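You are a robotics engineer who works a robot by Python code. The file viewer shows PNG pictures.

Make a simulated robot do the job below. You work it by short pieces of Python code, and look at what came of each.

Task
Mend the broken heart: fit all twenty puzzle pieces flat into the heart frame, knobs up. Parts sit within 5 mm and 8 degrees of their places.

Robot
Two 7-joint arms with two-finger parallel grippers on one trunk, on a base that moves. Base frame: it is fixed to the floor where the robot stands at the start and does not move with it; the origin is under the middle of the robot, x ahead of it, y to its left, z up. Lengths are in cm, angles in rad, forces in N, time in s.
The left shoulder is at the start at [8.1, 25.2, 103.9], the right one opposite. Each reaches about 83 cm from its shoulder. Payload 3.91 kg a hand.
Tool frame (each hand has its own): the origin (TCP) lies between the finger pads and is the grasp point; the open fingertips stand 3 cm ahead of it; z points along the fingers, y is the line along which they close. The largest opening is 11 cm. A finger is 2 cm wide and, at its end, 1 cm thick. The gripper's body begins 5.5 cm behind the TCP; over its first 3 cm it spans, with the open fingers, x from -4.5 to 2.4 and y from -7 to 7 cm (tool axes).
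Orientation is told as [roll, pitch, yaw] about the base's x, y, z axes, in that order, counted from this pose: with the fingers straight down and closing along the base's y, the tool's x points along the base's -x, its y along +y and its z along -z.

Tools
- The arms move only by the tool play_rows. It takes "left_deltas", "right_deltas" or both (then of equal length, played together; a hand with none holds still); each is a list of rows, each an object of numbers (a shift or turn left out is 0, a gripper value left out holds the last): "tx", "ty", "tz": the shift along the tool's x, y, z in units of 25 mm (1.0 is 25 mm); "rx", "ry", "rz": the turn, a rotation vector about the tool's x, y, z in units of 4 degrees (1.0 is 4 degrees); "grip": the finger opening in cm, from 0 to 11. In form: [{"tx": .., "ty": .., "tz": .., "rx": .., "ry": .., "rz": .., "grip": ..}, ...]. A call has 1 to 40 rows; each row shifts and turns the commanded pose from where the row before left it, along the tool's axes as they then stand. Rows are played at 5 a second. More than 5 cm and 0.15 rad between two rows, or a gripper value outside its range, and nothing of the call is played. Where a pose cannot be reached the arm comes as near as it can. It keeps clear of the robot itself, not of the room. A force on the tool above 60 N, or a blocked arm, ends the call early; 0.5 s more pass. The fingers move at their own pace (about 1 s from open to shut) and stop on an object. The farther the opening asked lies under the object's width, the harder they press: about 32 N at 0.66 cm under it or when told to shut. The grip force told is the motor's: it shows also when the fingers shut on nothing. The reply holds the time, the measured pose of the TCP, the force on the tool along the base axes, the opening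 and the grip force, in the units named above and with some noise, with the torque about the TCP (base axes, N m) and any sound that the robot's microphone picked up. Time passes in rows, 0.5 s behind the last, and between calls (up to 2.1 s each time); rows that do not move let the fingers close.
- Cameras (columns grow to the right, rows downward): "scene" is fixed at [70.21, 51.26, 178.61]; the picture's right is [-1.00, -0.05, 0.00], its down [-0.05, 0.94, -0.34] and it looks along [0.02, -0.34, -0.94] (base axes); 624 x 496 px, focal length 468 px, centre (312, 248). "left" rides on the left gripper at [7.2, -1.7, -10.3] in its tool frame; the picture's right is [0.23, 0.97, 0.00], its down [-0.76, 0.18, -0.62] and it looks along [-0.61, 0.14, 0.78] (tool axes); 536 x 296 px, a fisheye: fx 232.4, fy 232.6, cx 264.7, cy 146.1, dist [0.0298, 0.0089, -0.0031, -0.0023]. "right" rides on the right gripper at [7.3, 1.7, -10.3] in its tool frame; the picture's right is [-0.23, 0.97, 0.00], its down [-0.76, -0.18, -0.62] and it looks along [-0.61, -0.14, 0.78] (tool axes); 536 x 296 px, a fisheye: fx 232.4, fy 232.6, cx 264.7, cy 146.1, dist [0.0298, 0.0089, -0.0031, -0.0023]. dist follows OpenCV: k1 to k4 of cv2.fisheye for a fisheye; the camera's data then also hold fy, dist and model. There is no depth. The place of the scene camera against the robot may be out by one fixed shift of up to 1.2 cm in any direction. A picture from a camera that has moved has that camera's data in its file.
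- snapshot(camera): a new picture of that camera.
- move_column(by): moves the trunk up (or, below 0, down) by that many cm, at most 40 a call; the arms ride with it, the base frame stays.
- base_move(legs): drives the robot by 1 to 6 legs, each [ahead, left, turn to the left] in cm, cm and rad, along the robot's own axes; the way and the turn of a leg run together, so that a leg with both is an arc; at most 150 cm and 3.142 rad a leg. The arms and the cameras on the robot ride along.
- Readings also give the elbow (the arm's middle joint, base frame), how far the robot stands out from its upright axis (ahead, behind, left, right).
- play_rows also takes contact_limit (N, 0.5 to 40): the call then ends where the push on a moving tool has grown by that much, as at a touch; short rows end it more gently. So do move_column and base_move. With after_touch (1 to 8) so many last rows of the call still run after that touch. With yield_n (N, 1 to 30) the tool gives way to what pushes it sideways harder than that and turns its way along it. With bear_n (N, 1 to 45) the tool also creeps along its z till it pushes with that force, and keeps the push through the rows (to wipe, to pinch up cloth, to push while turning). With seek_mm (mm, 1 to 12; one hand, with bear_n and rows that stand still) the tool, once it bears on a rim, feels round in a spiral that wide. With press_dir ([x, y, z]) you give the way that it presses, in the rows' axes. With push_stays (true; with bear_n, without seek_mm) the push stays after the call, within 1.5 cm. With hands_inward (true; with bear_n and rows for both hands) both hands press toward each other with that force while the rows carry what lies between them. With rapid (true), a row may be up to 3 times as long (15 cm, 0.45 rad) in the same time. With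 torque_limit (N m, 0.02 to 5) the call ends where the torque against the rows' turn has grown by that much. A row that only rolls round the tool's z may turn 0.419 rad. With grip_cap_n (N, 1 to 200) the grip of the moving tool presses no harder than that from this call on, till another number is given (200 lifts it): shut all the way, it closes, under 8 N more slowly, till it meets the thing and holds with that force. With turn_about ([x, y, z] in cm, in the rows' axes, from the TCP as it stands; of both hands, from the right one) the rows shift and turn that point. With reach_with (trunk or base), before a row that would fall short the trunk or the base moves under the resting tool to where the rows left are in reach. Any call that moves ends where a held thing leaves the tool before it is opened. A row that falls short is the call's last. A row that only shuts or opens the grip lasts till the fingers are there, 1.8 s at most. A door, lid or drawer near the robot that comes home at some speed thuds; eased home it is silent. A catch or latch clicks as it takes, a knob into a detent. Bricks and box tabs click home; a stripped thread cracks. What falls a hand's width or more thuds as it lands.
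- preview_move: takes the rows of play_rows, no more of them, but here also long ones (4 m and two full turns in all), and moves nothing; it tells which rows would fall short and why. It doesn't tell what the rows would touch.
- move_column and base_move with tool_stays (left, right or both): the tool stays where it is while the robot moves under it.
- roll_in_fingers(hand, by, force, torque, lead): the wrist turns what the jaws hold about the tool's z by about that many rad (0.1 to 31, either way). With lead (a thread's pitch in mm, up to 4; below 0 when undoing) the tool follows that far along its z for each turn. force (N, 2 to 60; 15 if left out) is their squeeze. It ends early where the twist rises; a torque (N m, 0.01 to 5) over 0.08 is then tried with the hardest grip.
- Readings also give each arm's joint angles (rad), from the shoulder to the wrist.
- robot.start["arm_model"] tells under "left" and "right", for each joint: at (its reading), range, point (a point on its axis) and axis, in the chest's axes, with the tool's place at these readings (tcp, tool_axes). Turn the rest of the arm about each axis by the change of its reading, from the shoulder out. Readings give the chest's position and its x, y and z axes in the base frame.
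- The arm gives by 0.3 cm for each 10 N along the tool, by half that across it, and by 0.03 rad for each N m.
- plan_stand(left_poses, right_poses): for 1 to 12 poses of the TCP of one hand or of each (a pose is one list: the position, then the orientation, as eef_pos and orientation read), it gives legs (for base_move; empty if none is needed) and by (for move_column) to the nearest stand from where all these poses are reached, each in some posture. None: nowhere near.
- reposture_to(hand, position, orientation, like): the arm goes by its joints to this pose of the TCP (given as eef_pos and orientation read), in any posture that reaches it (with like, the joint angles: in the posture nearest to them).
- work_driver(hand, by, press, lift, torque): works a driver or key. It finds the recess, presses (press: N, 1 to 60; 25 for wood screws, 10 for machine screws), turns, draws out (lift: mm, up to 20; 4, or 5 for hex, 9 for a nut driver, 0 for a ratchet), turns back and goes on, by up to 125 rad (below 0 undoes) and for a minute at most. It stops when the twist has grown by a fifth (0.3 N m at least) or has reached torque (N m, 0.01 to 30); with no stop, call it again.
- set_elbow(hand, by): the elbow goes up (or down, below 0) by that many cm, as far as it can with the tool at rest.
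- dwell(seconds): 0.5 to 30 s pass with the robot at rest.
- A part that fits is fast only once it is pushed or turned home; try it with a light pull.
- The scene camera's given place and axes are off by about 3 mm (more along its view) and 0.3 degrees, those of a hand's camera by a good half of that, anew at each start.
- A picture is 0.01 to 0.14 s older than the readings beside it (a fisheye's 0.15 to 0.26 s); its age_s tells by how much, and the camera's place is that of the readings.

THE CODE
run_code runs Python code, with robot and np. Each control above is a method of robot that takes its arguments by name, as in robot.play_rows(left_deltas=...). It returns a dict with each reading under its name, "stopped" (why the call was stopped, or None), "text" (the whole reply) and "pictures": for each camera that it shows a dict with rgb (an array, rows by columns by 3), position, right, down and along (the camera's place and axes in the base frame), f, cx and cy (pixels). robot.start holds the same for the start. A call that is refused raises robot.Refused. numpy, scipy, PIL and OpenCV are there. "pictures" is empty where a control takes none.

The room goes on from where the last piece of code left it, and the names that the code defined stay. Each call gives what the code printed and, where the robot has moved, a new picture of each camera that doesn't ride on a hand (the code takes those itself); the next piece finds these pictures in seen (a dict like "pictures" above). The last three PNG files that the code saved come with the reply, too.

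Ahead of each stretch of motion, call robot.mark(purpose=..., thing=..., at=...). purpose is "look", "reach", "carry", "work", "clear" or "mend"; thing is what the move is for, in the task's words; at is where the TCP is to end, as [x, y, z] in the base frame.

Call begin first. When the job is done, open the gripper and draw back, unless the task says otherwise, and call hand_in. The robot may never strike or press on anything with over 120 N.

Request:
begin()

```text
The code runs in /workdir/runs/start0.
time_s: 0.0
left_eef_pos: [49.21, 36.34, 107.34]
left_orientation: [0.0, 0.0, 0.0]
left_contact_force: [0.0, 0.4, 0.0]
left_moment: [0.02, 0.01, -0.03]
left_grip_width: 11.0
left_grasp_force: 0.0
left_joint angles: [0.065, 2.271, 0.763, 1.637, 2.171, -1.632, 0.518]
left_elbow: [21.32, 49.36, 122.69]
right_eef_pos: [36.31, -4.2, 110.3]
right_orientation: [0.0, 0.0, -0.002]
right_contact_force: [-0.1, -0.8, 0.9]
right_moment: [0.02, 0.03, 0.03]
right_grip_width: 10.99
right_grasp_force: 0.0
right_joint angles: [2.461, 0.267, -1.073, 1.847, -1.089, 2.011, -1.375]
right_elbow: [38.79, -31.52, 115.17]
trunk travel left (down, up): [-30.0, 21.4]
robot x, y, heading: [-0.25, -0.31, -0.002]
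stands out: [54.2, 31.6, 57.3, 38.1]
chest position: [6.43, -0.04, 104.97]
chest axes: [[0.8328, 0.0, -0.5536], [0.0, 1.0, 0.0], [0.5536, 0.0, 0.8328]]
at 0 s; pictures: scene
```

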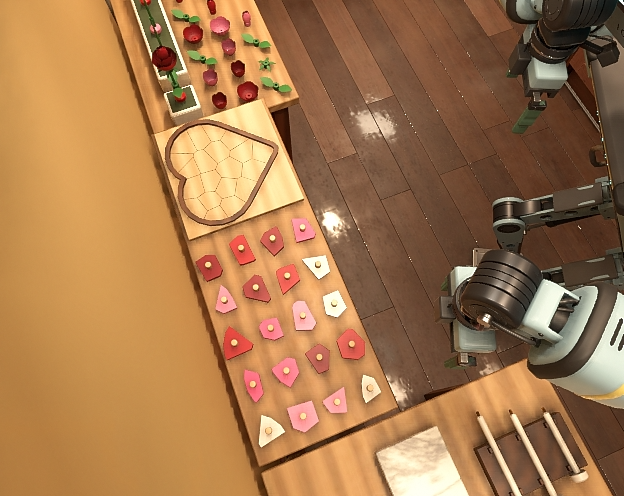

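```python
import cv2, json, os
from PIL import Image
print(robot.start.keys())
for k,v in robot.start.items():
    if k not in('pictures',): print(k, v)
sc=robot.start['pictures']['scene']
print({k:v for k,v in sc.items() if k!='rgb'})
for cam in ['left','right']:
    r=robot.snapshot(camera=cam)
    p=r['pictures'][cam]
    print({k:v for k,v in p.items() if k!='rgb'})
    Image.fromarray(p['rgb']).resize((1072,592),Image.LANCZOS).save(cam+'.png')
Image.fromarray(sc['rgb']).resize((624*2,496*2),Image.LANCZOS).save('scene2.png')
print(os.getcwd(), os.listdir('.'))
```

```text
dict_keys(['stopped', 'text', 'time_s', 'left_eef_pos', 'left_orientation', 'left_contact_force', 'left_moment', 'left_grip_width', 'left_grasp_force', 'left_joint angles', 'left_elbow', 'right_eef_pos', 'right_orientation', 'right_contact_force', 'right_moment', 'right_grip_width', 'right_grasp_force', 'right_joint angles', 'right_elbow', 'trunk travel left (down, up)', 'robot x, y, heading', 'stands out', 'chest position', 'chest axes', 'pictures', 'arm_model'])
stopped None
text time_s: 0.0
left_eef_pos: [49.21, 36.34, 107.34]
left_orientation: [0.0, 0.0, 0.0]
left_contact_force: [0.0, 0.4, 0.0]
left_moment: [0.02, 0.01, -0.03]
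left_grip_width: 11.0
left_grasp_force: 0.0
left_joint angles: [0.065, 2.271, 0.763, 1.637, 2.171, -1.632, 0.518]
left_elbow: [21.32, 49.36, 122.69]
right_eef_pos: [36.31, -4.2, 110.3]
right_orientation: [0.0, 0.0, -0.002]
right_contact_force: [-0.1, -0.8, 0.9]
right_moment: [0.02, 0.03, 0.03]
right_grip_width: 10.99
right_grasp_force: 0.0
right_joint angles: [2.461, 0.267, -1.073, 1.847, -1.089, 2.011, -1.375]
right_elbow: [38.79, -31.52, 115.17]
trunk travel left (down, up): [-30.0, 21.4]
robot x, y, heading: [-0.25, -0.31, -0.002]
stands out: [54.2, 31.6, 57.3, 38.1]
chest position: [6.43, -0.04, 104.97]
chest axes: [[0.8328, 0.0, -0.5536], [0.0, 1.0, 0.0], [0.5536, 0.0, 0.8328]]
time_s 0.0
left_eef_pos [49.21, 36.34, 107.34]
left_orientation [0.0, 0.0, 0.0]
left_contact_force [0.0, 0.4, 0.0]
left_moment [0.02, 0.01, -0.03]
left_grip_width 11.0
left_grasp_force 0.0
left_joint angles [0.065, 2.271, 0.763, 1.637, 2.171, -1.632, 0.518]
left_elbow [21.32, 49.36, 122.69]
right_eef_pos [36.31, -4.2, 110.3]
right_orientation [0.0, 0.0, -0.002]
right_contact_force [-0.1, -0.8, 0.9]
right_moment [0.02, 0.03, 0.03]
right_grip_width 10.99
right_grasp_force 0.0
right_joint angles [2.461, 0.267, -1.073, 1.847, -1.089, 2.011, -1.375]
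right_elbow [38.79, -31.52, 115.17]
trunk travel left (down, up) [-30.0, 21.4]
robot x, y, heading [-0.25, -0.31, -0.002]
stands out [54.2, 31.6, 57.3, 38.1]
chest position [6.43, -0.04, 104.97]
chest axes [[0.8328, 0.0, -0.5536], [0.0, 1.0, 0.0], [0.5536, 0.0, 0.8328]]
arm_model {'left': {'at': [0.06528, 2.27102, 0.76271, 1.63642, 2.17102, -1.63171, 0.51889], 'range': [[-1.15192, 2.96706], [-0.40143, 2.56563], [-2.56563, 2.56563], [0.03491, 2.51327], [-2.86234, 2.86234], [-2.00713, 2.00713], [-3.00197, 3.00197]], 'point': [[2.0, 18.2, 0.0], [2.0, 25.2, 0.0], [1.58, 32.83, 6.42], [2.66, 49.31, 23.12], [9.44, 46.66, 30.38], [23.82, 36.33, 41.47], [26.86, 36.33, 36.89]], 'axis': [[0.0, -1.0, 0.0], [0.9979, 0.0, 0.0652], [0.042, -0.7647, -0.643], [0.7254, 0.4659, -0.5066], [-0.6883, 0.4944, -0.5309], [-0.4123, -0.8687, -0.2744], [-0.5538, -0.0001, 0.8326]], 'slides': [False, False, False, False, False, False, False], 'tcp': [34.34, 36.33, 25.65], 'tool_axes': [[-0.8326, -0.0007, -0.5538], [-0.0007, 1.0, -0.0003], [0.5538, 0.0001, -0.8326]]}, 'right': {'at': [2.46109, 0.26651, -1.07425, 1.84603, -1.08874, 2.00992, -1.37584], 'range': [[-1.15192, 2.96706], [-0.40143, 2.56563], [-2.56563, 2.56563], [0.03491, 2.51327], [-2.86234, 2.86234], [-2.00713, 2.00713], [-3.00197, 3.00197]], 'point': [[2.0, -18.2, 0.0], [2.0, -25.2, 0.0], [8.06, -27.83, 7.49], [21.53, -31.42, 26.39], [19.35, -22.76, 31.48], [11.39, -4.21, 36.87], [14.44, -4.21, 32.29]], 'axis': [[0.0, -1.0, 0.0], [0.7772, 0.0, -0.6293], [0.6071, -0.2633, 0.7498], [-0.7623, -0.4596, 0.4558], [-0.3811, 0.8878, 0.2579], [-0.8169, -0.1928, -0.5436], [0.5538, 0.0007, -0.8326]], 'slides': [False, False, False, False, False, False, False], 'tcp': [21.91, -4.2, 21.05], 'tool_axes': [[-0.8326, 0.0009, -0.5538], [0.0003, 1.0, 0.0011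], [0.5538, 0.0007, -0.8326]]}}
{'position': array([ 70.21,  51.26, 178.61]), 'right': array([-0.9985, -0.0542,  0.    ]), 'down': array([-0.0509,  0.9374, -0.3444]), 'along': array([ 0.0187, -0.3439, -0.9388]), 'f': 468.5, 'cx': 312.0, 'cy': 248.0, 'age_s': 0.128}
{'position': array([ 42.18,  34.64, 117.65]), 'right': array([-2.293e-01,  9.734e-01,  2.000e-04]), 'down': array([0.7604, 0.179 , 0.6244]), 'along': array([ 0.6077,  0.1434, -0.7811]), 'f': 232.4, 'cx': 264.7, 'cy': 146.1, 'fy': 232.6, 'dist': array([ 0.0298,  0.0089, -0.0031, -0.0023]), 'model': 'fisheye', 'age_s': 0.192}
{'position': array([ 29.05,  -2.57, 120.65]), 'right': array([2.271e-01, 9.738e-01, 5.000e-04]), 'down': array([ 0.7614, -0.1778,  0.6235]), 'along': array([ 0.6073, -0.1412, -0.7818]), 'f': 232.4, 'cx': 264.7, 'cy': 146.1, 'fy': 232.6, 'dist': array([ 0.0298,  0.0089, -0.0031, -0.0023]), 'model': 'fisheye', 'age_s': 0.245}
/workdir/runs/start0 ['now.json', '.link', 'scene2.png', '.new', '.mark', '.shown', 'printed.txt', 'left.png', 'pics', 'right.png']
at 0 s; pictures: left.png, right.png, scene2.png
```

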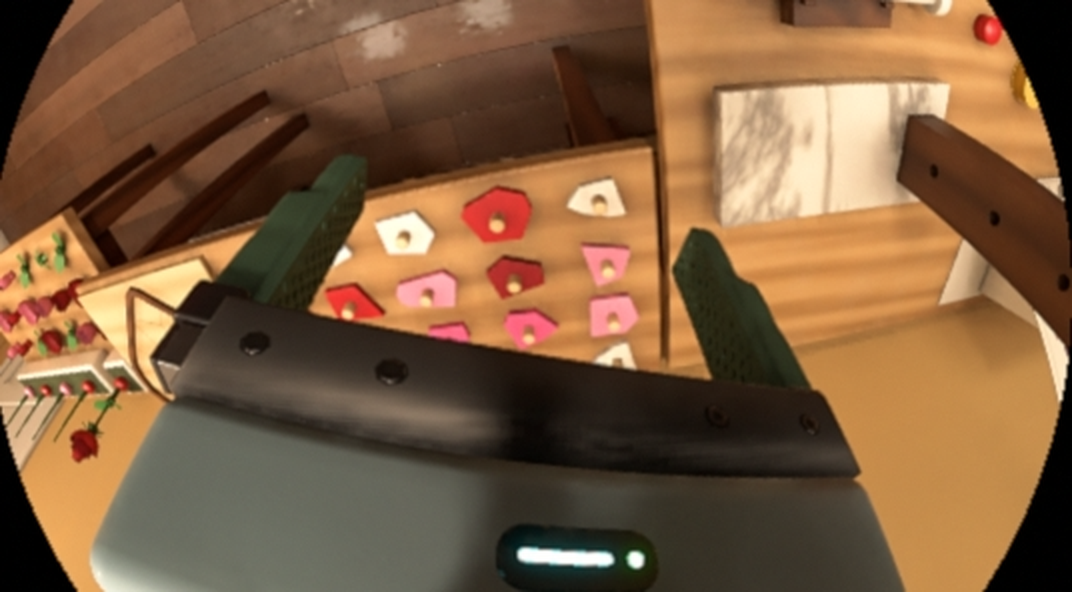

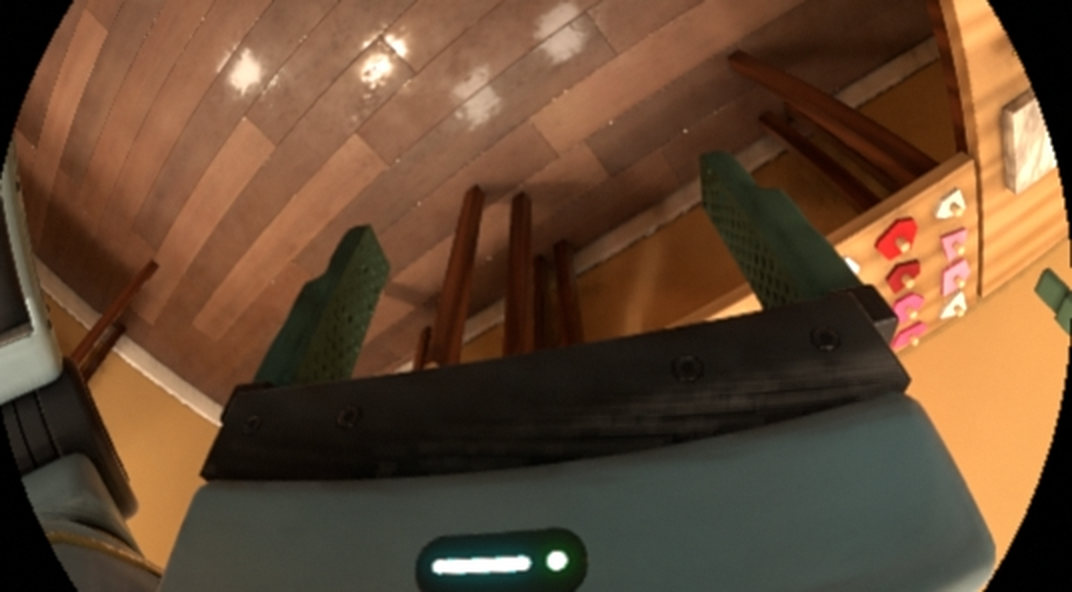

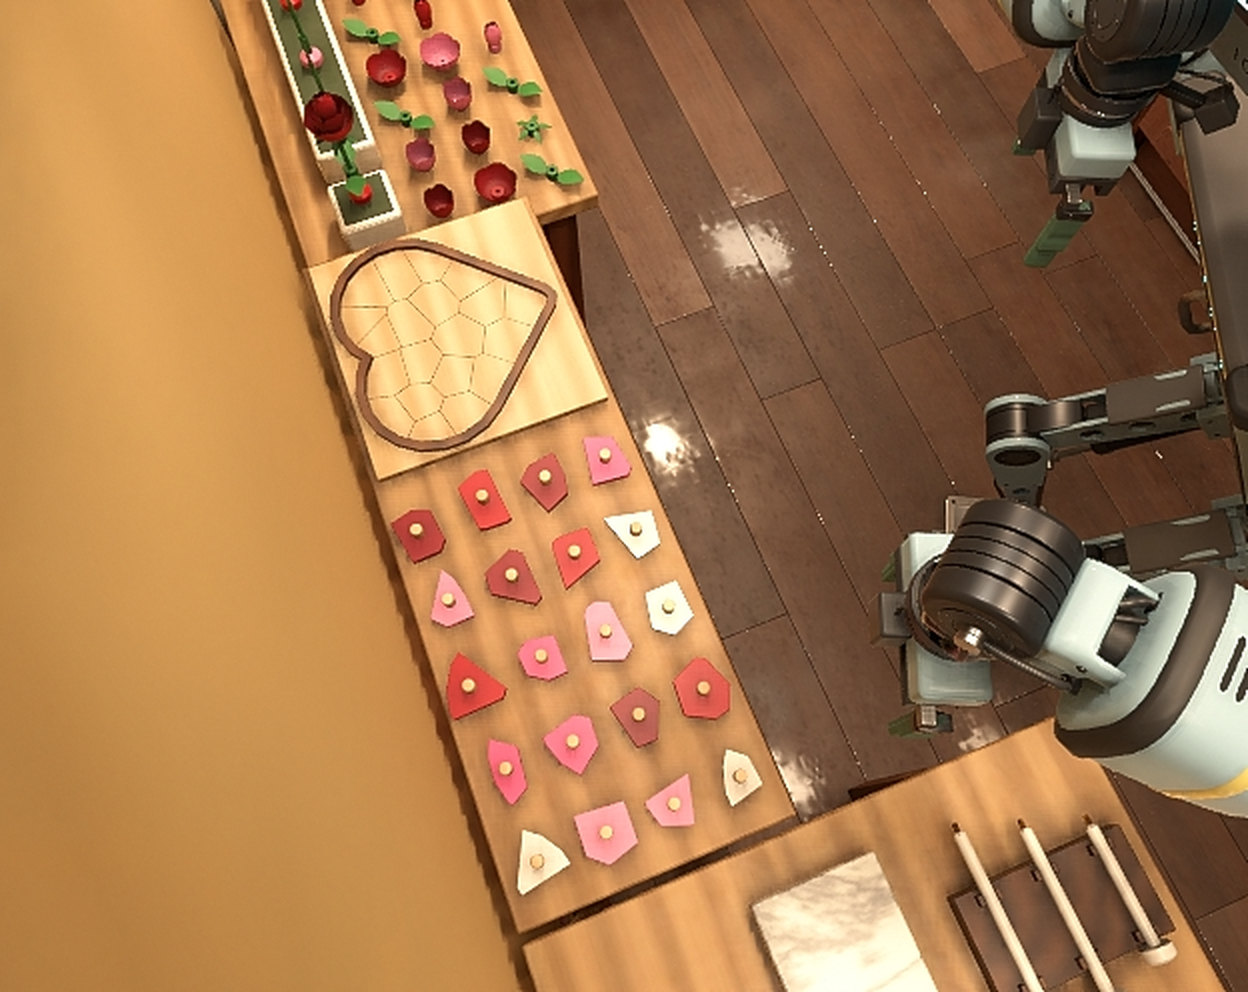

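```python
import time
def avg_snap(cam,n=8):
    acc=None
    for i in range(n):
        p=robot.snapshot(camera=cam)['pictures'][cam]
        acc=p['rgb'].astype(np.float32) if acc is None else acc+p['rgb']
    q=dict(p); q['rgb']=acc/n
    return q
t=time.time()
S0=avg_snap('scene',16); L0=avg_snap('left',8); R0=avg_snap('right',8)
print(time.time()-t)
def u8(a): return np.clip(a,0,255).astype(np.uint8)
def crop_save(img,x0,y0,x1,y1,s,name):
    c=img[y0:y1,x0:x1]
    c=cv2.resize(c,None,fx=s,fy=s,interpolation=cv2.INTER_CUBIC)
    Image.fromarray(u8(c)).save(name)
crop_save(S0['rgb'],150,100,310,245,7,'a.png')
crop_save(S0['rgb'],185,205,395,460,5,'b.png')
crop_save(L0['rgb'],150,60,350,200,6,'c.png')
```

```text
10.326584577560425
at 0 s; pictures: a.png, b.png, c.png
```

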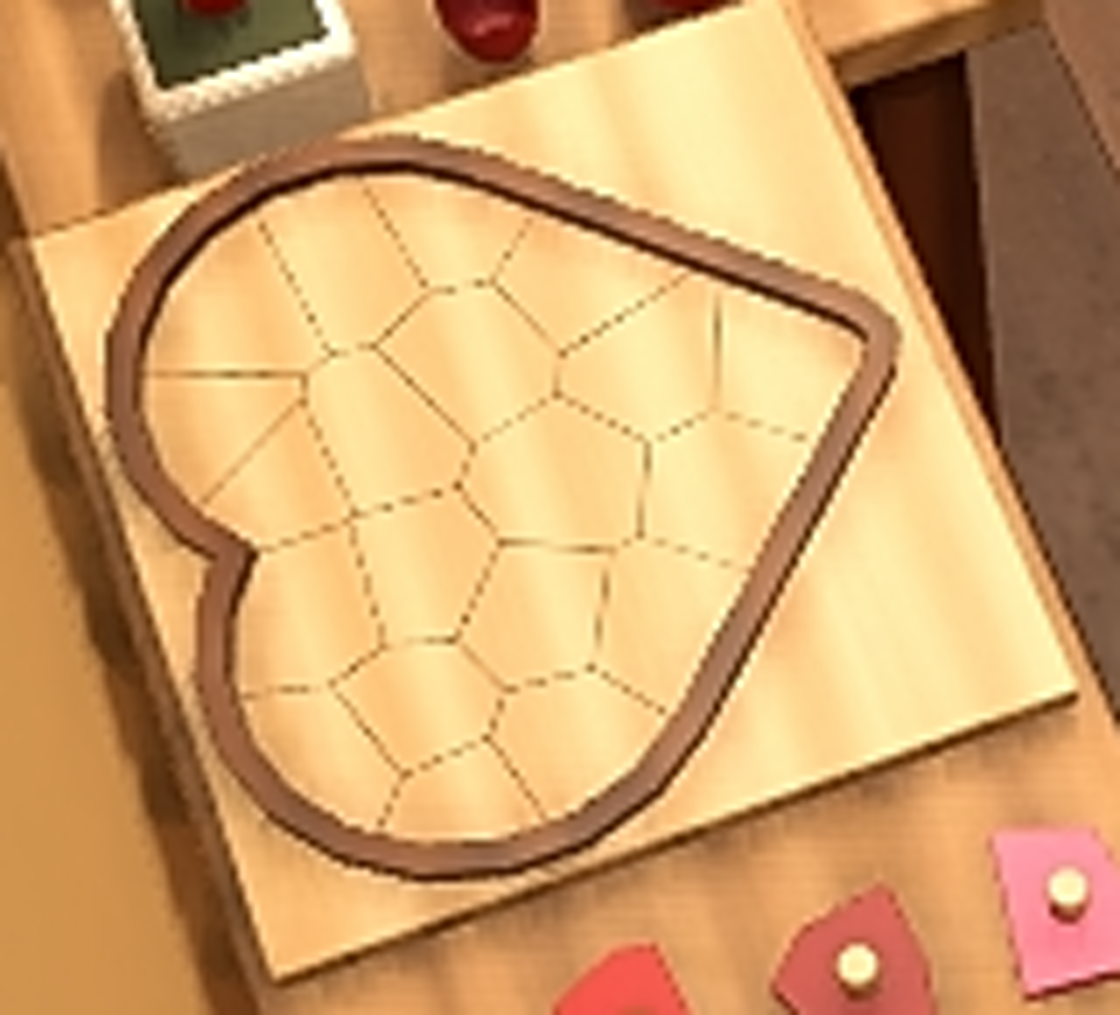

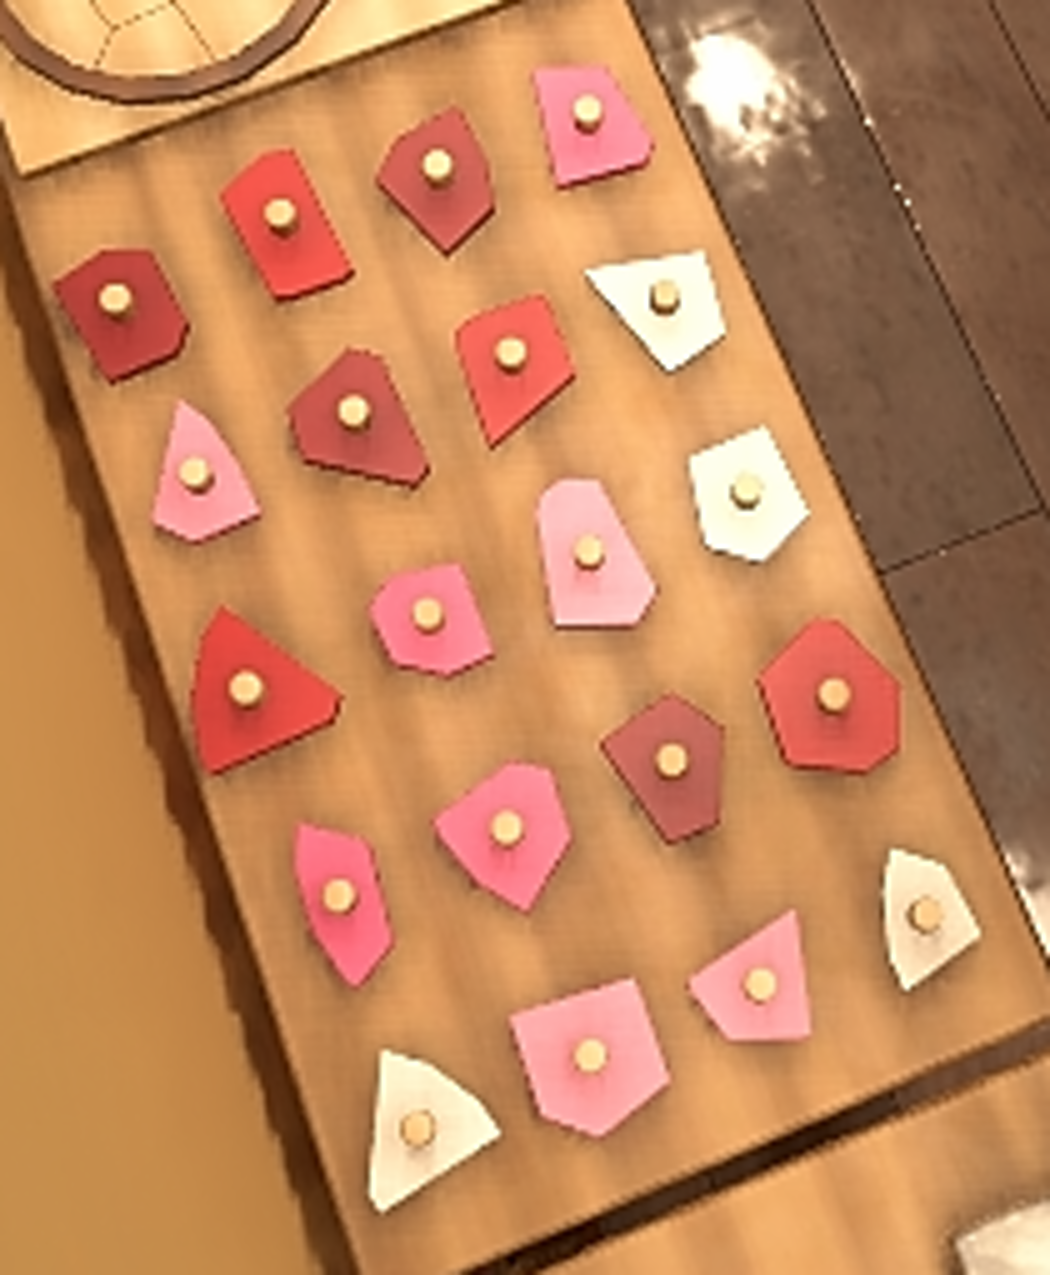

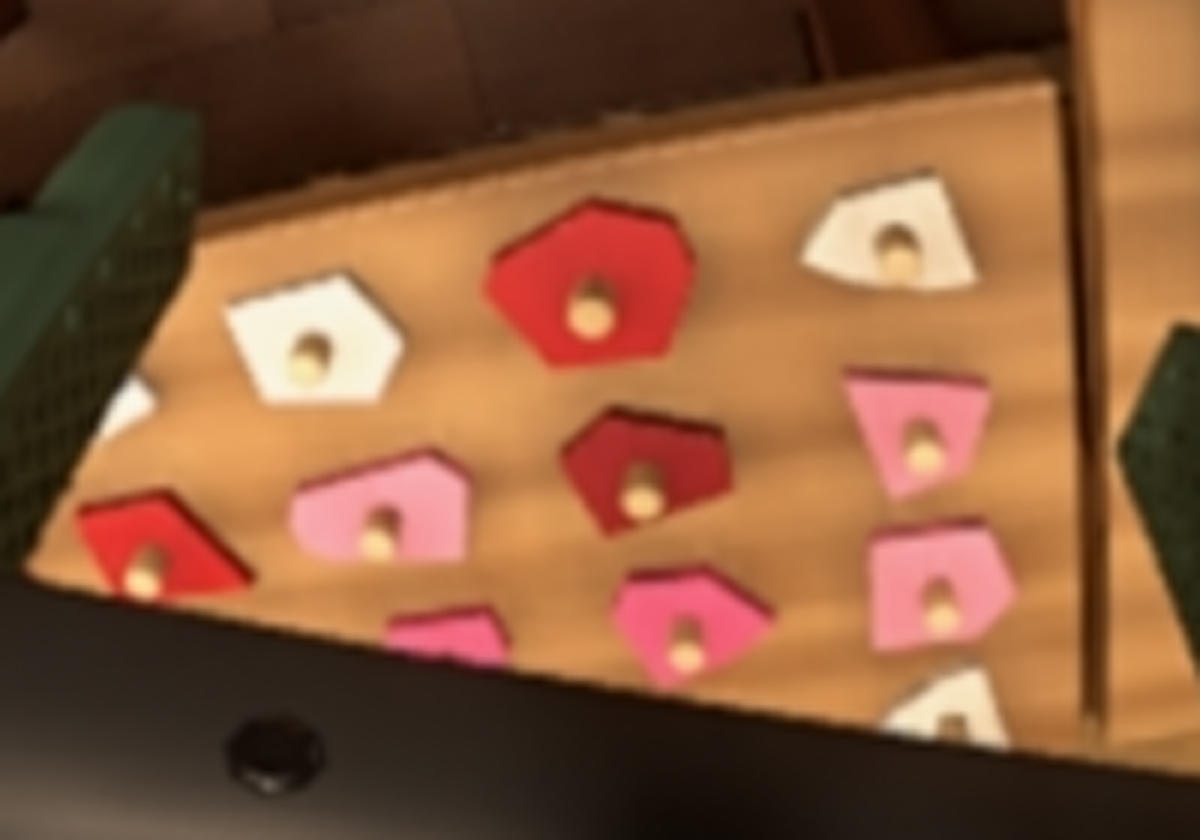

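```python
def ray(c,uv):
    uv=np.atleast_2d(np.array(uv,float))
    if c.get('model')=='fisheye':
        x=(uv[:,0]-c['cx'])/c['f']; y=(uv[:,1]-c['cy'])/c['fy']
        td=np.hypot(x,y); th=td.copy(); k=c['dist']
        for i in range(12):
            t2=th*th
            f=th*(1+k[0]*t2+k[1]*t2**2+k[2]*t2**3+k[3]*t2**4)-td
            d=1+3*k[0]*t2+5*k[1]*t2**2+7*k[2]*t2**3+9*k[3]*t2**4
            th=th-f/d
        s=np.sin(th)/np.maximum(td,1e-9)
        d=np.stack([x*s,y*s,np.cos(th)],1)
    else:
        d=np.stack([(uv[:,0]-c['cx'])/c['f'],(uv[:,1]-c['cy'])/c['f'],np.ones(len(uv))],1)
    M=np.stack([c['right'],c['down'],c['along']],0)
    d=d@M
    return d/np.linalg.norm(d,axis=1,keepdims=True)
def proj(c,P):
    P=np.array(P,float); sh=P.shape[:-1]; P=P.reshape(-1,3)
    M=np.stack([c['right'],c['down'],c['along']],0)
    q=(P-c['position'])@M.T
    if c.get('model')=='fisheye':
        r=np.hypot(q[:,0],q[:,1]); th=np.arctan2(r,q[:,2]); k=c['dist']; t2=th*th
        td=th*(1+k[0]*t2+k[1]*t2**2+k[2]*t2**3+k[3]*t2**4)
        s=td/np.maximum(r,1e-9)
        uv=np.stack([c['cx']+c['f']*q[:,0]*s,c['cy']+c['fy']*q[:,1]*s],1)
    else:
        uv=np.stack([c['cx']+c['f']*q[:,0]/q[:,2],c['cy']+c['f']*q[:,1]/q[:,2]],1)
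    return uv.reshape(sh+(2,))
def onz(c,uv,z):
    d=ray(c,uv); t=(z-c['position'][2])/d[:,2]
    return c['position']+d*t[:,None]
def tri(obs):
    A=np.zeros((3,3)); b=np.zeros(3); L=[]
    for c,uv in obs:
        d=ray(c,uv)[0]; M=np.eye(3)-np.outer(d,d); A+=M; b+=M@c['position']; L.append((M,c['position']))
    P=np.linalg.solve(A,b)
    return P,[np.linalg.norm(M@(P-o)) for M,o in L]
kb=np.array([(587,111),(436,164),(280,214),(115,298),(664,296),(510,352),(352,410),(195,473),(746,489),(588,550),(427,613),(245,688),(833,694),(671,760),(507,827),(338,895),(926,914),(760,985),(590,1055),(417,1128)],float)
KS=(kb+.5)/5-.5+[185,205]
kl={8:(308,366),12:(591,316),16:(900,262),9:(378,543),13:(642,499),17:(925,455),5:(143,580),14:(686,657),18:(941,618)}
np.set_printoptions(precision=2,suppress=True,linewidth=160)
for i,uv in kl.items():
    uv=(np.array(uv)+.5)/6-.5+[150,60]
    print(i,*tri([(S0,KS[i]),(L0,uv)]))
```

```text
8 [66.86 28.04 81.91] [np.float64(0.24791622593226753), np.float64(0.24791622593227172)]
12 [62.99 36.39 82.34] [np.float64(0.16523195744614416), np.float64(0.16523195744613622)]
16 [59.11 44.71 82.39] [np.float64(0.08744676819430218), np.float64(0.08744676819431647)]
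9 [73.35 30.98 82.06] [np.float64(0.19250042792295874), np.float64(0.19250042792294647)]
13 [69.45 39.32 82.1 ] [np.float64(0.13625595330339643), np.float64(0.136255953303383)]
17 [65.55 47.71 82.22] [np.float64(0.07079971500907513), np.float64(0.07079971500907167)]
5 [77.27 22.54 81.88] [np.float64(0.2189286327556958), np.float64(0.21892863275569113)]
14 [75.87 42.3  82.27] [np.float64(0.11413511707955437), np.float64(0.11413511707954488)]
18 [72.05 50.62 82.23] [np.float64(0.04243998806313461), np.float64(0.04243998806314675)]
at 0 s; pictures: none, as the robot has not moved
```

```python
def ortho(c,z,x0,x1,y0,y1,s,img=None,interp=cv2.INTER_CUBIC):
    # image: columns = -y (y1..y0), rows = -x (x1..x0): seen from above with the robot at the bottom
    ys=y1-(np.arange(int(round((y1-y0)*s)))+.5)/s; xs=x1-(np.arange(int(round((x1-x0)*s)))+.5)/s
    X,Y=np.meshgrid(xs,ys,indexing='ij')
    uv=proj(c,np.stack([X,Y,np.full_like(X,z)],-1)).astype(np.float32)
    return cv2.remap((c['rgb'] if img is None else img).astype(np.float32),uv[...,0],uv[...,1],interp)
o=u8(ortho(S0,80,20,120,-45,85,10)).copy()
for x in range(20,121,10):
    cv2.line(o,(0,(120-x)*10),(1300,(120-x)*10),(0,0,255),1); cv2.putText(o,str(x),(2,(120-x)*10-2),0,.5,(0,0,255),1)
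for y in range(-40,85,10):
    cv2.line(o,((85-y)*10,0),((85-y)*10,1000),(0,0,255),1); cv2.putText(o,str(y),((85-y)*10+2,14),0,.5,(0,0,255),1)
Image.fromarray(o).save('a.png')
K=onz(S0,KS,82.2); print(K)
```

```text
[[74.63 11.04 82.2 ]
 [81.14 13.93 82.2 ]
 [87.77 16.65 82.2 ]
 [94.49 20.9  82.2 ]
 [70.77 19.52 82.2 ]
 [77.24 22.4  82.2 ]
 [83.77 25.34 82.2 ]
 [90.11 28.43 82.2 ]
 [66.89 27.86 82.2 ]
 [73.37 30.81 82.2 ]
 [79.84 33.8  82.2 ]
 [87.   37.26 82.2 ]
 [63.02 36.2  82.2 ]
 [69.49 39.2  82.2 ]
 [75.91 42.19 82.2 ]
 [82.41 45.16 82.2 ]
 [59.13 44.62 82.2 ]
 [65.59 47.65 82.2 ]
 [72.07 50.58 82.2 ]
 [78.54 53.57 82.2 ]]
at 0 s; pictures: a.png
```

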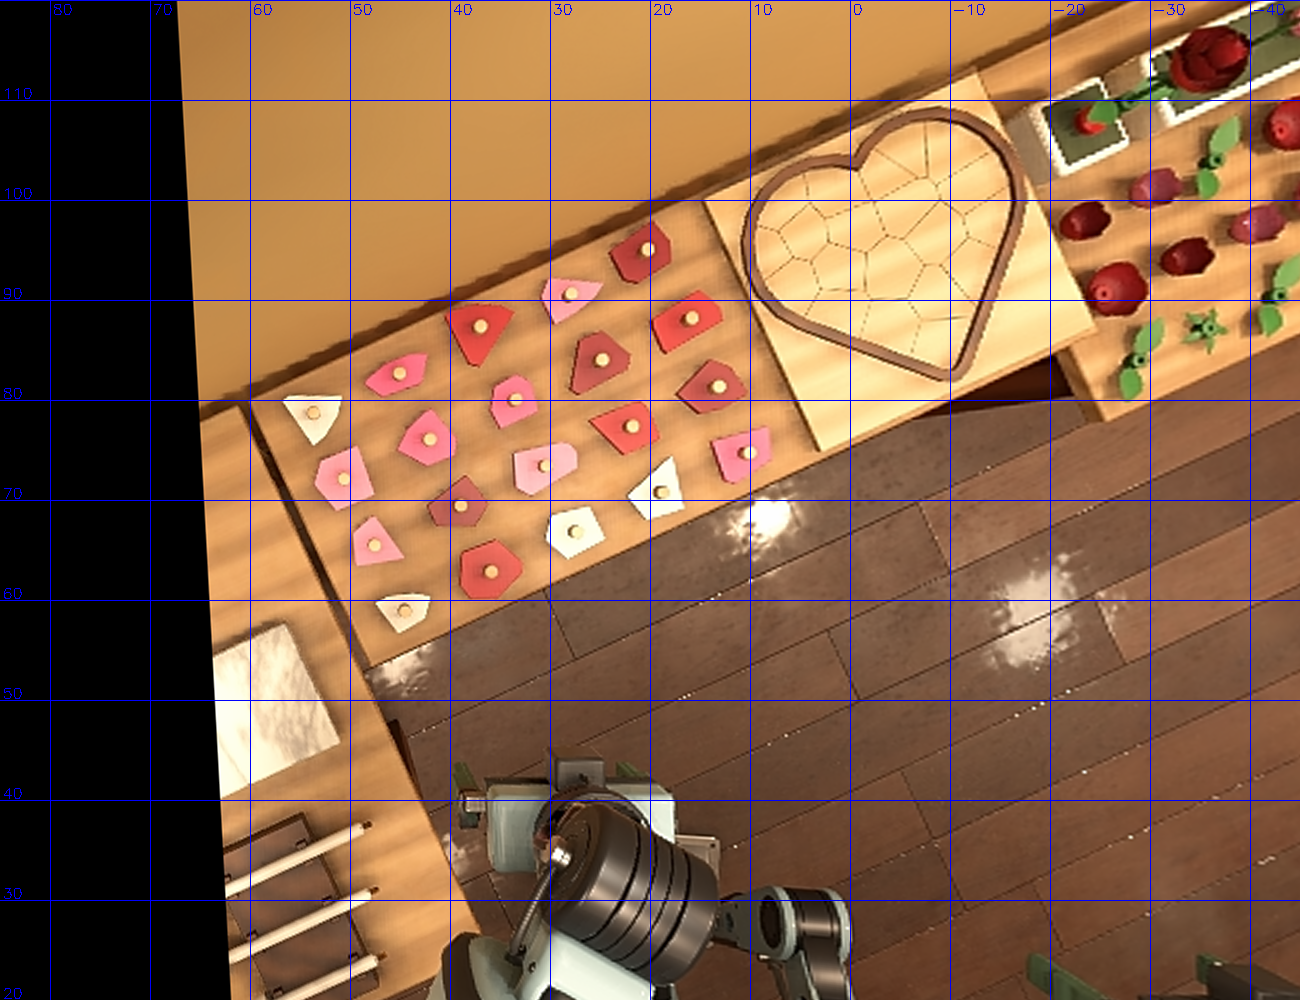

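```python
TH=np.radians(24.7)
U=np.array([np.cos(TH),np.sin(TH),0]); V=np.array([-np.sin(TH),np.cos(TH),0]); Z=np.array([0,0,1.])
T2B=np.stack([U,V,Z],1)
def tb(p): return np.array(p,float)@T2B.T
def bt(p): return np.array(p,float)@T2B
def orthoT(c,z,u0,u1,v0,v1,s,img=None,interp=cv2.INTER_CUBIC):
    vs=v1-(np.arange(int(round((v1-v0)*s)))+.5)/s; us=u1-(np.arange(int(round((u1-u0)*s)))+.5)/s
    X,Y=np.meshgrid(us,vs,indexing='ij')
    uv=proj(c,tb(np.stack([X,Y,np.full_like(X,z)],-1))).astype(np.float32)
    return cv2.remap((c['rgb'] if img is None else img).astype(np.float32),uv[...,0],uv[...,1],interp)
def gridT(o,u0,u1,v0,v1,s,step=10,col=(0,0,255)):
    o=u8(o).copy(); H,W=o.shape[:2]
    for x in range(int(np.ceil(u0/step))*step,int(u1)+1,step):
        r=int(round((u1-x)*s-.5)); cv2.line(o,(0,r),(W,r),col,1); cv2.putText(o,str(x),(2,r-2),0,.45,col,1)
    for y in range(int(np.ceil(v0/step))*step,int(v1)+1,step):
        r=int(round((v1-y)*s-.5)); cv2.line(o,(r,0),(r,H),col,1); cv2.putText(o,str(y),(r+2,14),0,.45,col,1)
    return o
print(bt(K))
a=(-20,130,-160,100,5)
Image.fromarray(gridT(np.clip(orthoT(R0,0,*a)*1.6,0,255),*a)).save('a.png')
Image.fromarray(gridT(np.clip(orthoT(S0,0,*a)*1.2,0,255),*a)).save('b.png')
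a=(20,120,-90,90,7)
Image.fromarray(gridT(orthoT(L0,79.5,*a),*a)).save('c.png')
```

```text
[[ 72.41 -21.16  82.2 ]
 [ 79.54 -21.25  82.2 ]
 [ 86.7  -21.55  82.2 ]
 [ 94.58 -20.5   82.2 ]
 [ 72.45 -11.84  82.2 ]
 [ 79.53 -11.92  82.2 ]
 [ 86.69 -11.99  82.2 ]
 [ 93.74 -11.83  82.2 ]
 [ 72.41  -2.64  82.2 ]
 [ 79.53  -2.67  82.2 ]
 [ 86.66  -2.66  82.2 ]
 [ 94.61  -2.5   82.2 ]
 [ 72.39   6.56  82.2 ]
 [ 79.52   6.58  82.2 ]
 [ 86.6    6.61  82.2 ]
 [ 93.74   6.59  82.2 ]
 [ 72.37  15.83  82.2 ]
 [ 79.5   15.88  82.2 ]
 [ 86.62  15.84  82.2 ]
 [ 93.74  15.85  82.2 ]]
at 0 s; pictures: a.png, b.png, c.png
```

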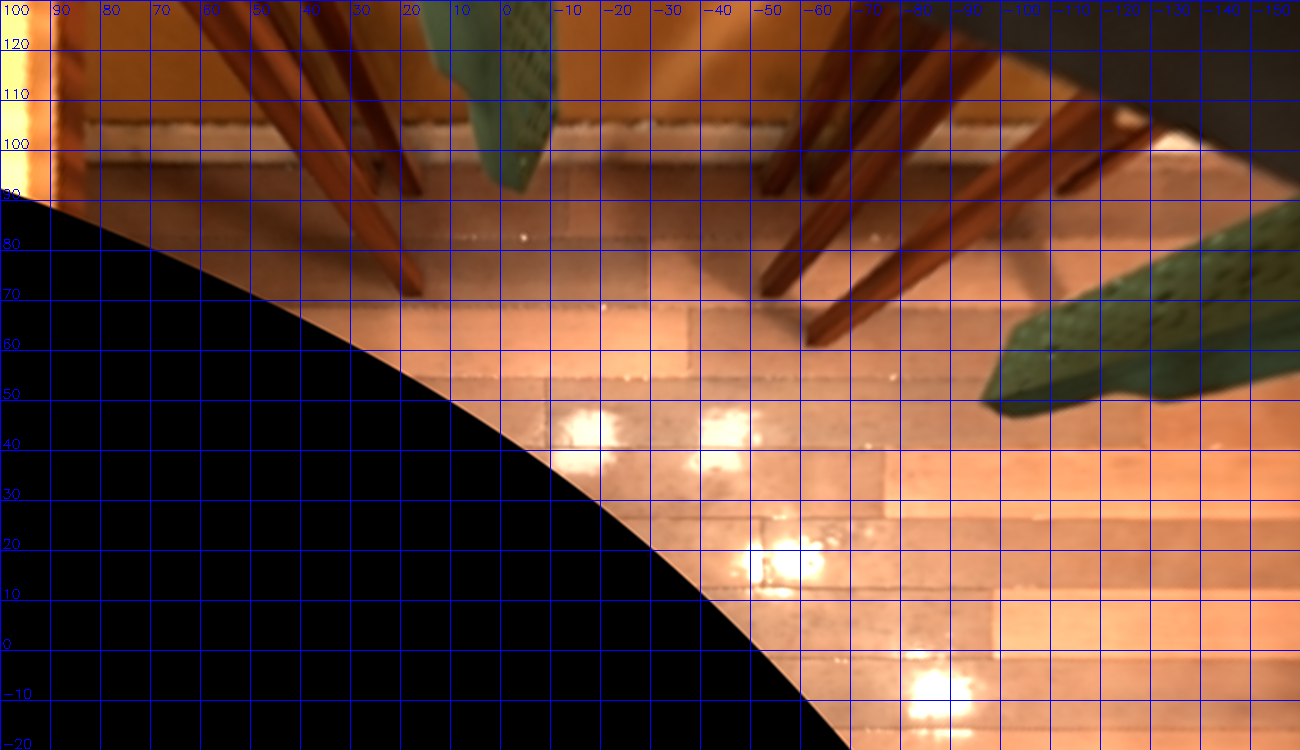

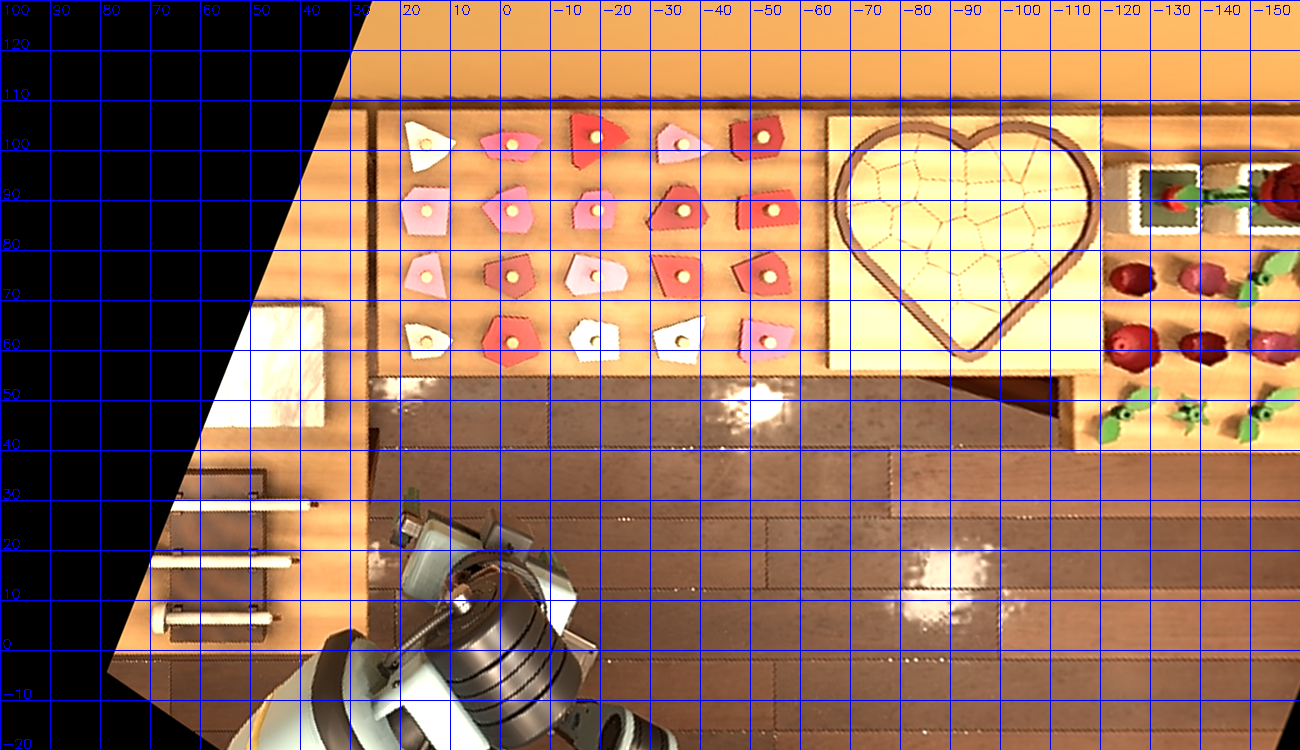

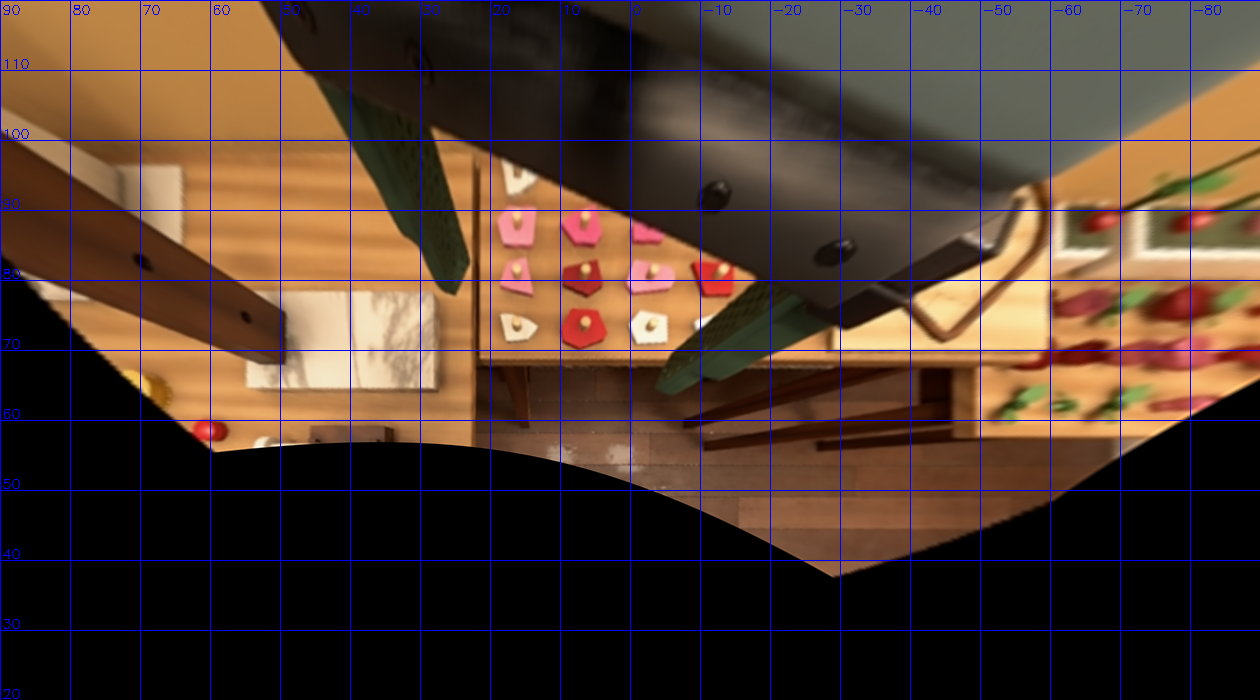

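```python
crop_save(S0['rgb'],320,310,410,420,11,'a.png')
crop_save(L0['rgb'],220,62,340,160,10,'b.png')
a=(66,100,-62,-26,32)
Image.fromarray(gridT(orthoT(S0,80,*a),*a,step=5)).save('c.png')
```

```text
at 0 s; pictures: a.png, b.png, c.png
```

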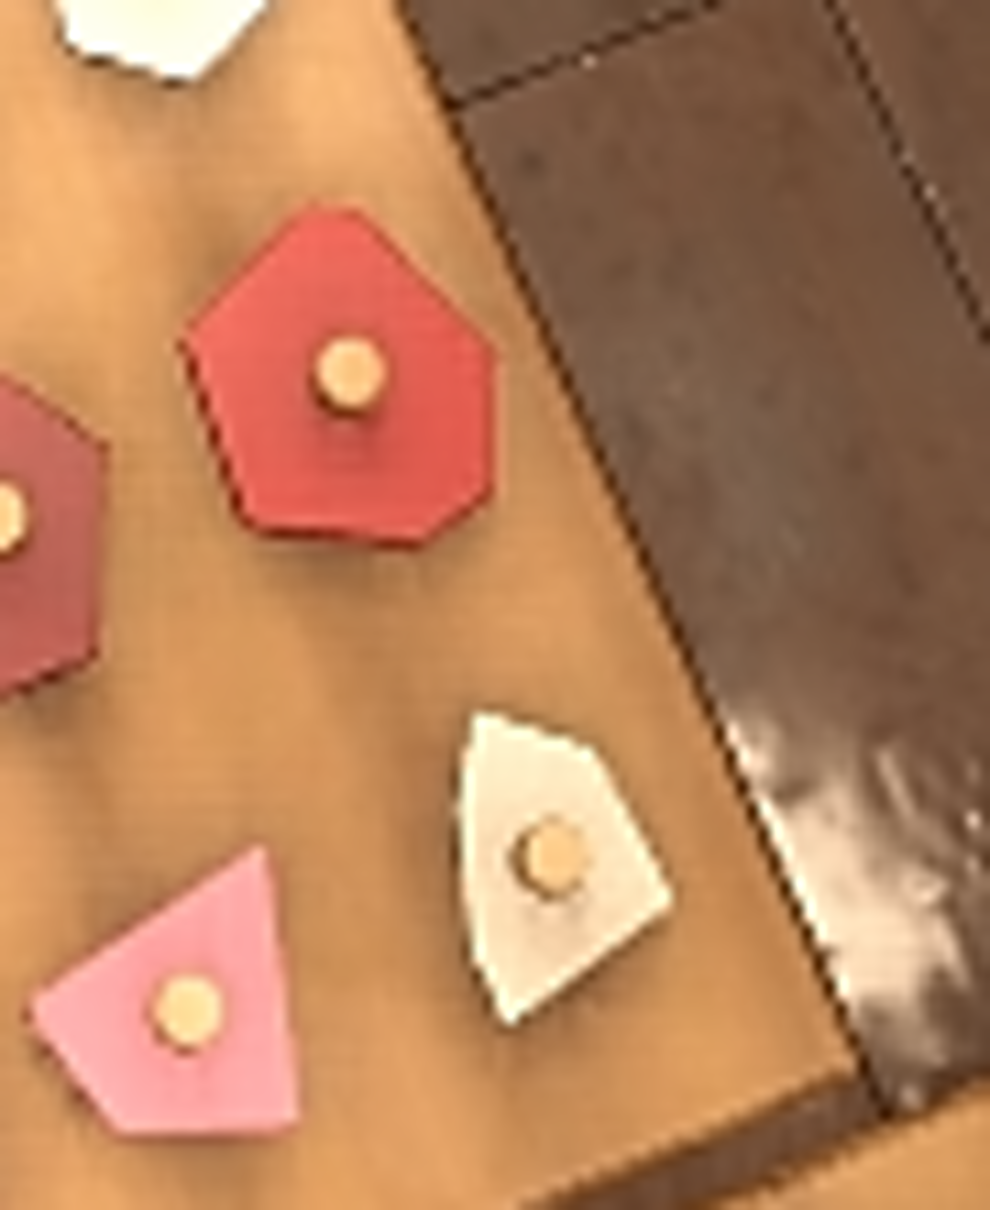

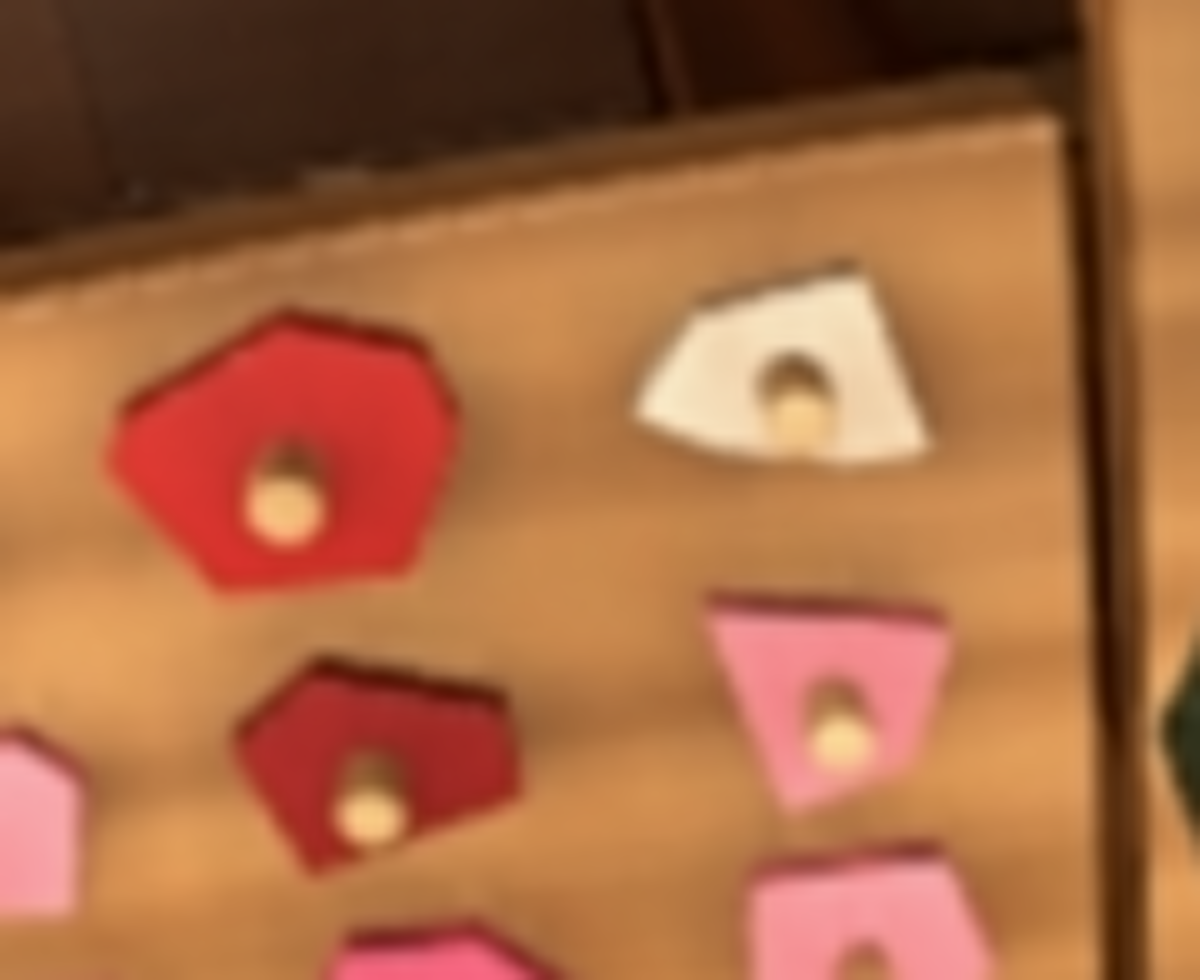

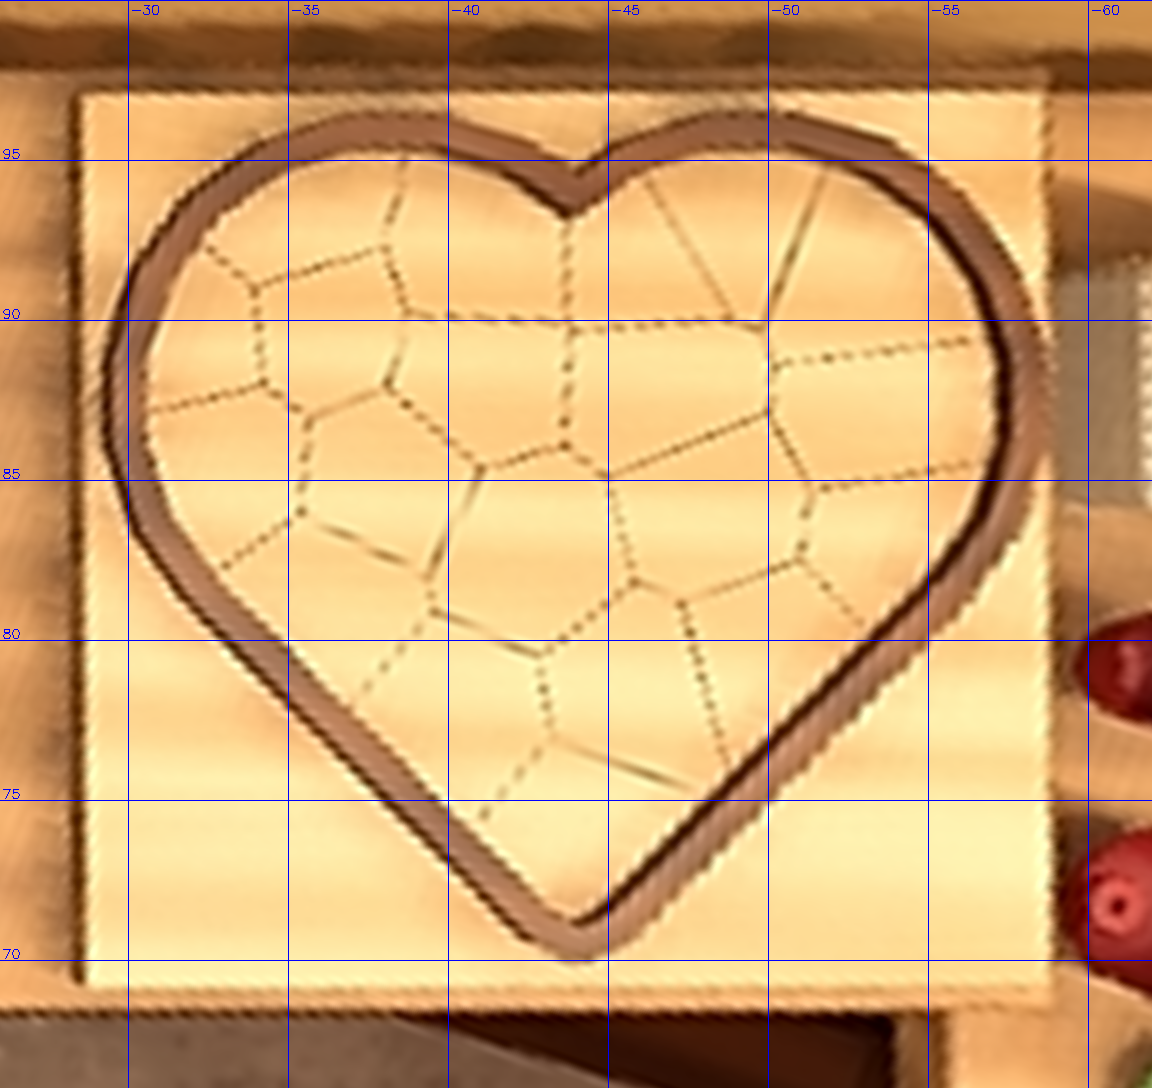

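```python
def ca(p): return (np.array(p)+.5)/11-.5+[320,310]
def cb(p): return (np.array(p)+.5)/10-.5+[220,62]
for nm,a,b in [('tablecorner',(858,1068),(1060,116)),('16a',(478,708),(633,412)),('16b',(510,1028),(935,448)),('16c',(675,900),(862,276)),('17a',(263,843),(703,612)),('17b',(300,1130),(950,626)),('17c',(28,1012),(795,818)),('12a',(185,340),(222,600)),('12b',(250,527),(412,572)),('k12',(352,373),(286,510)),('k17',(188,1010),(842,742))]:
    P,e=tri([(S0,ca(a)),(L0,cb(b))]); print(nm,bt(P),np.round(e,2))
a=(67,99,-27,22,26)
Image.fromarray(gridT(orthoT(S0,80,*a),*a,step=5)).save('c.png')
```

```text
tablecorner [68.46 21.26 80.3 ] [0.07 0.07]
16a [72.43 13.04 81.13] [0.12 0.12]
16b [74.14 18.34 81.17] [0.1 0.1]
16c [70.48 17.4  81.22] [0.08 0.08]
17a [77.01 13.72 80.91] [0.07 0.07]
17b [78.31 18.45 80.77] [0. 0.]
17c [82.09 14.88 81.13] [0.08 0.08]
12a [74.87  4.87 81.03] [0.13 0.13]
12b [75.05  8.48 80.94] [0.12 0.12]
k12 [72.39  6.78 82.52] [0.15 0.15]
k17 [79.48 15.93 82.35] [0.08 0.08]
at 0 s; pictures: c.png
```

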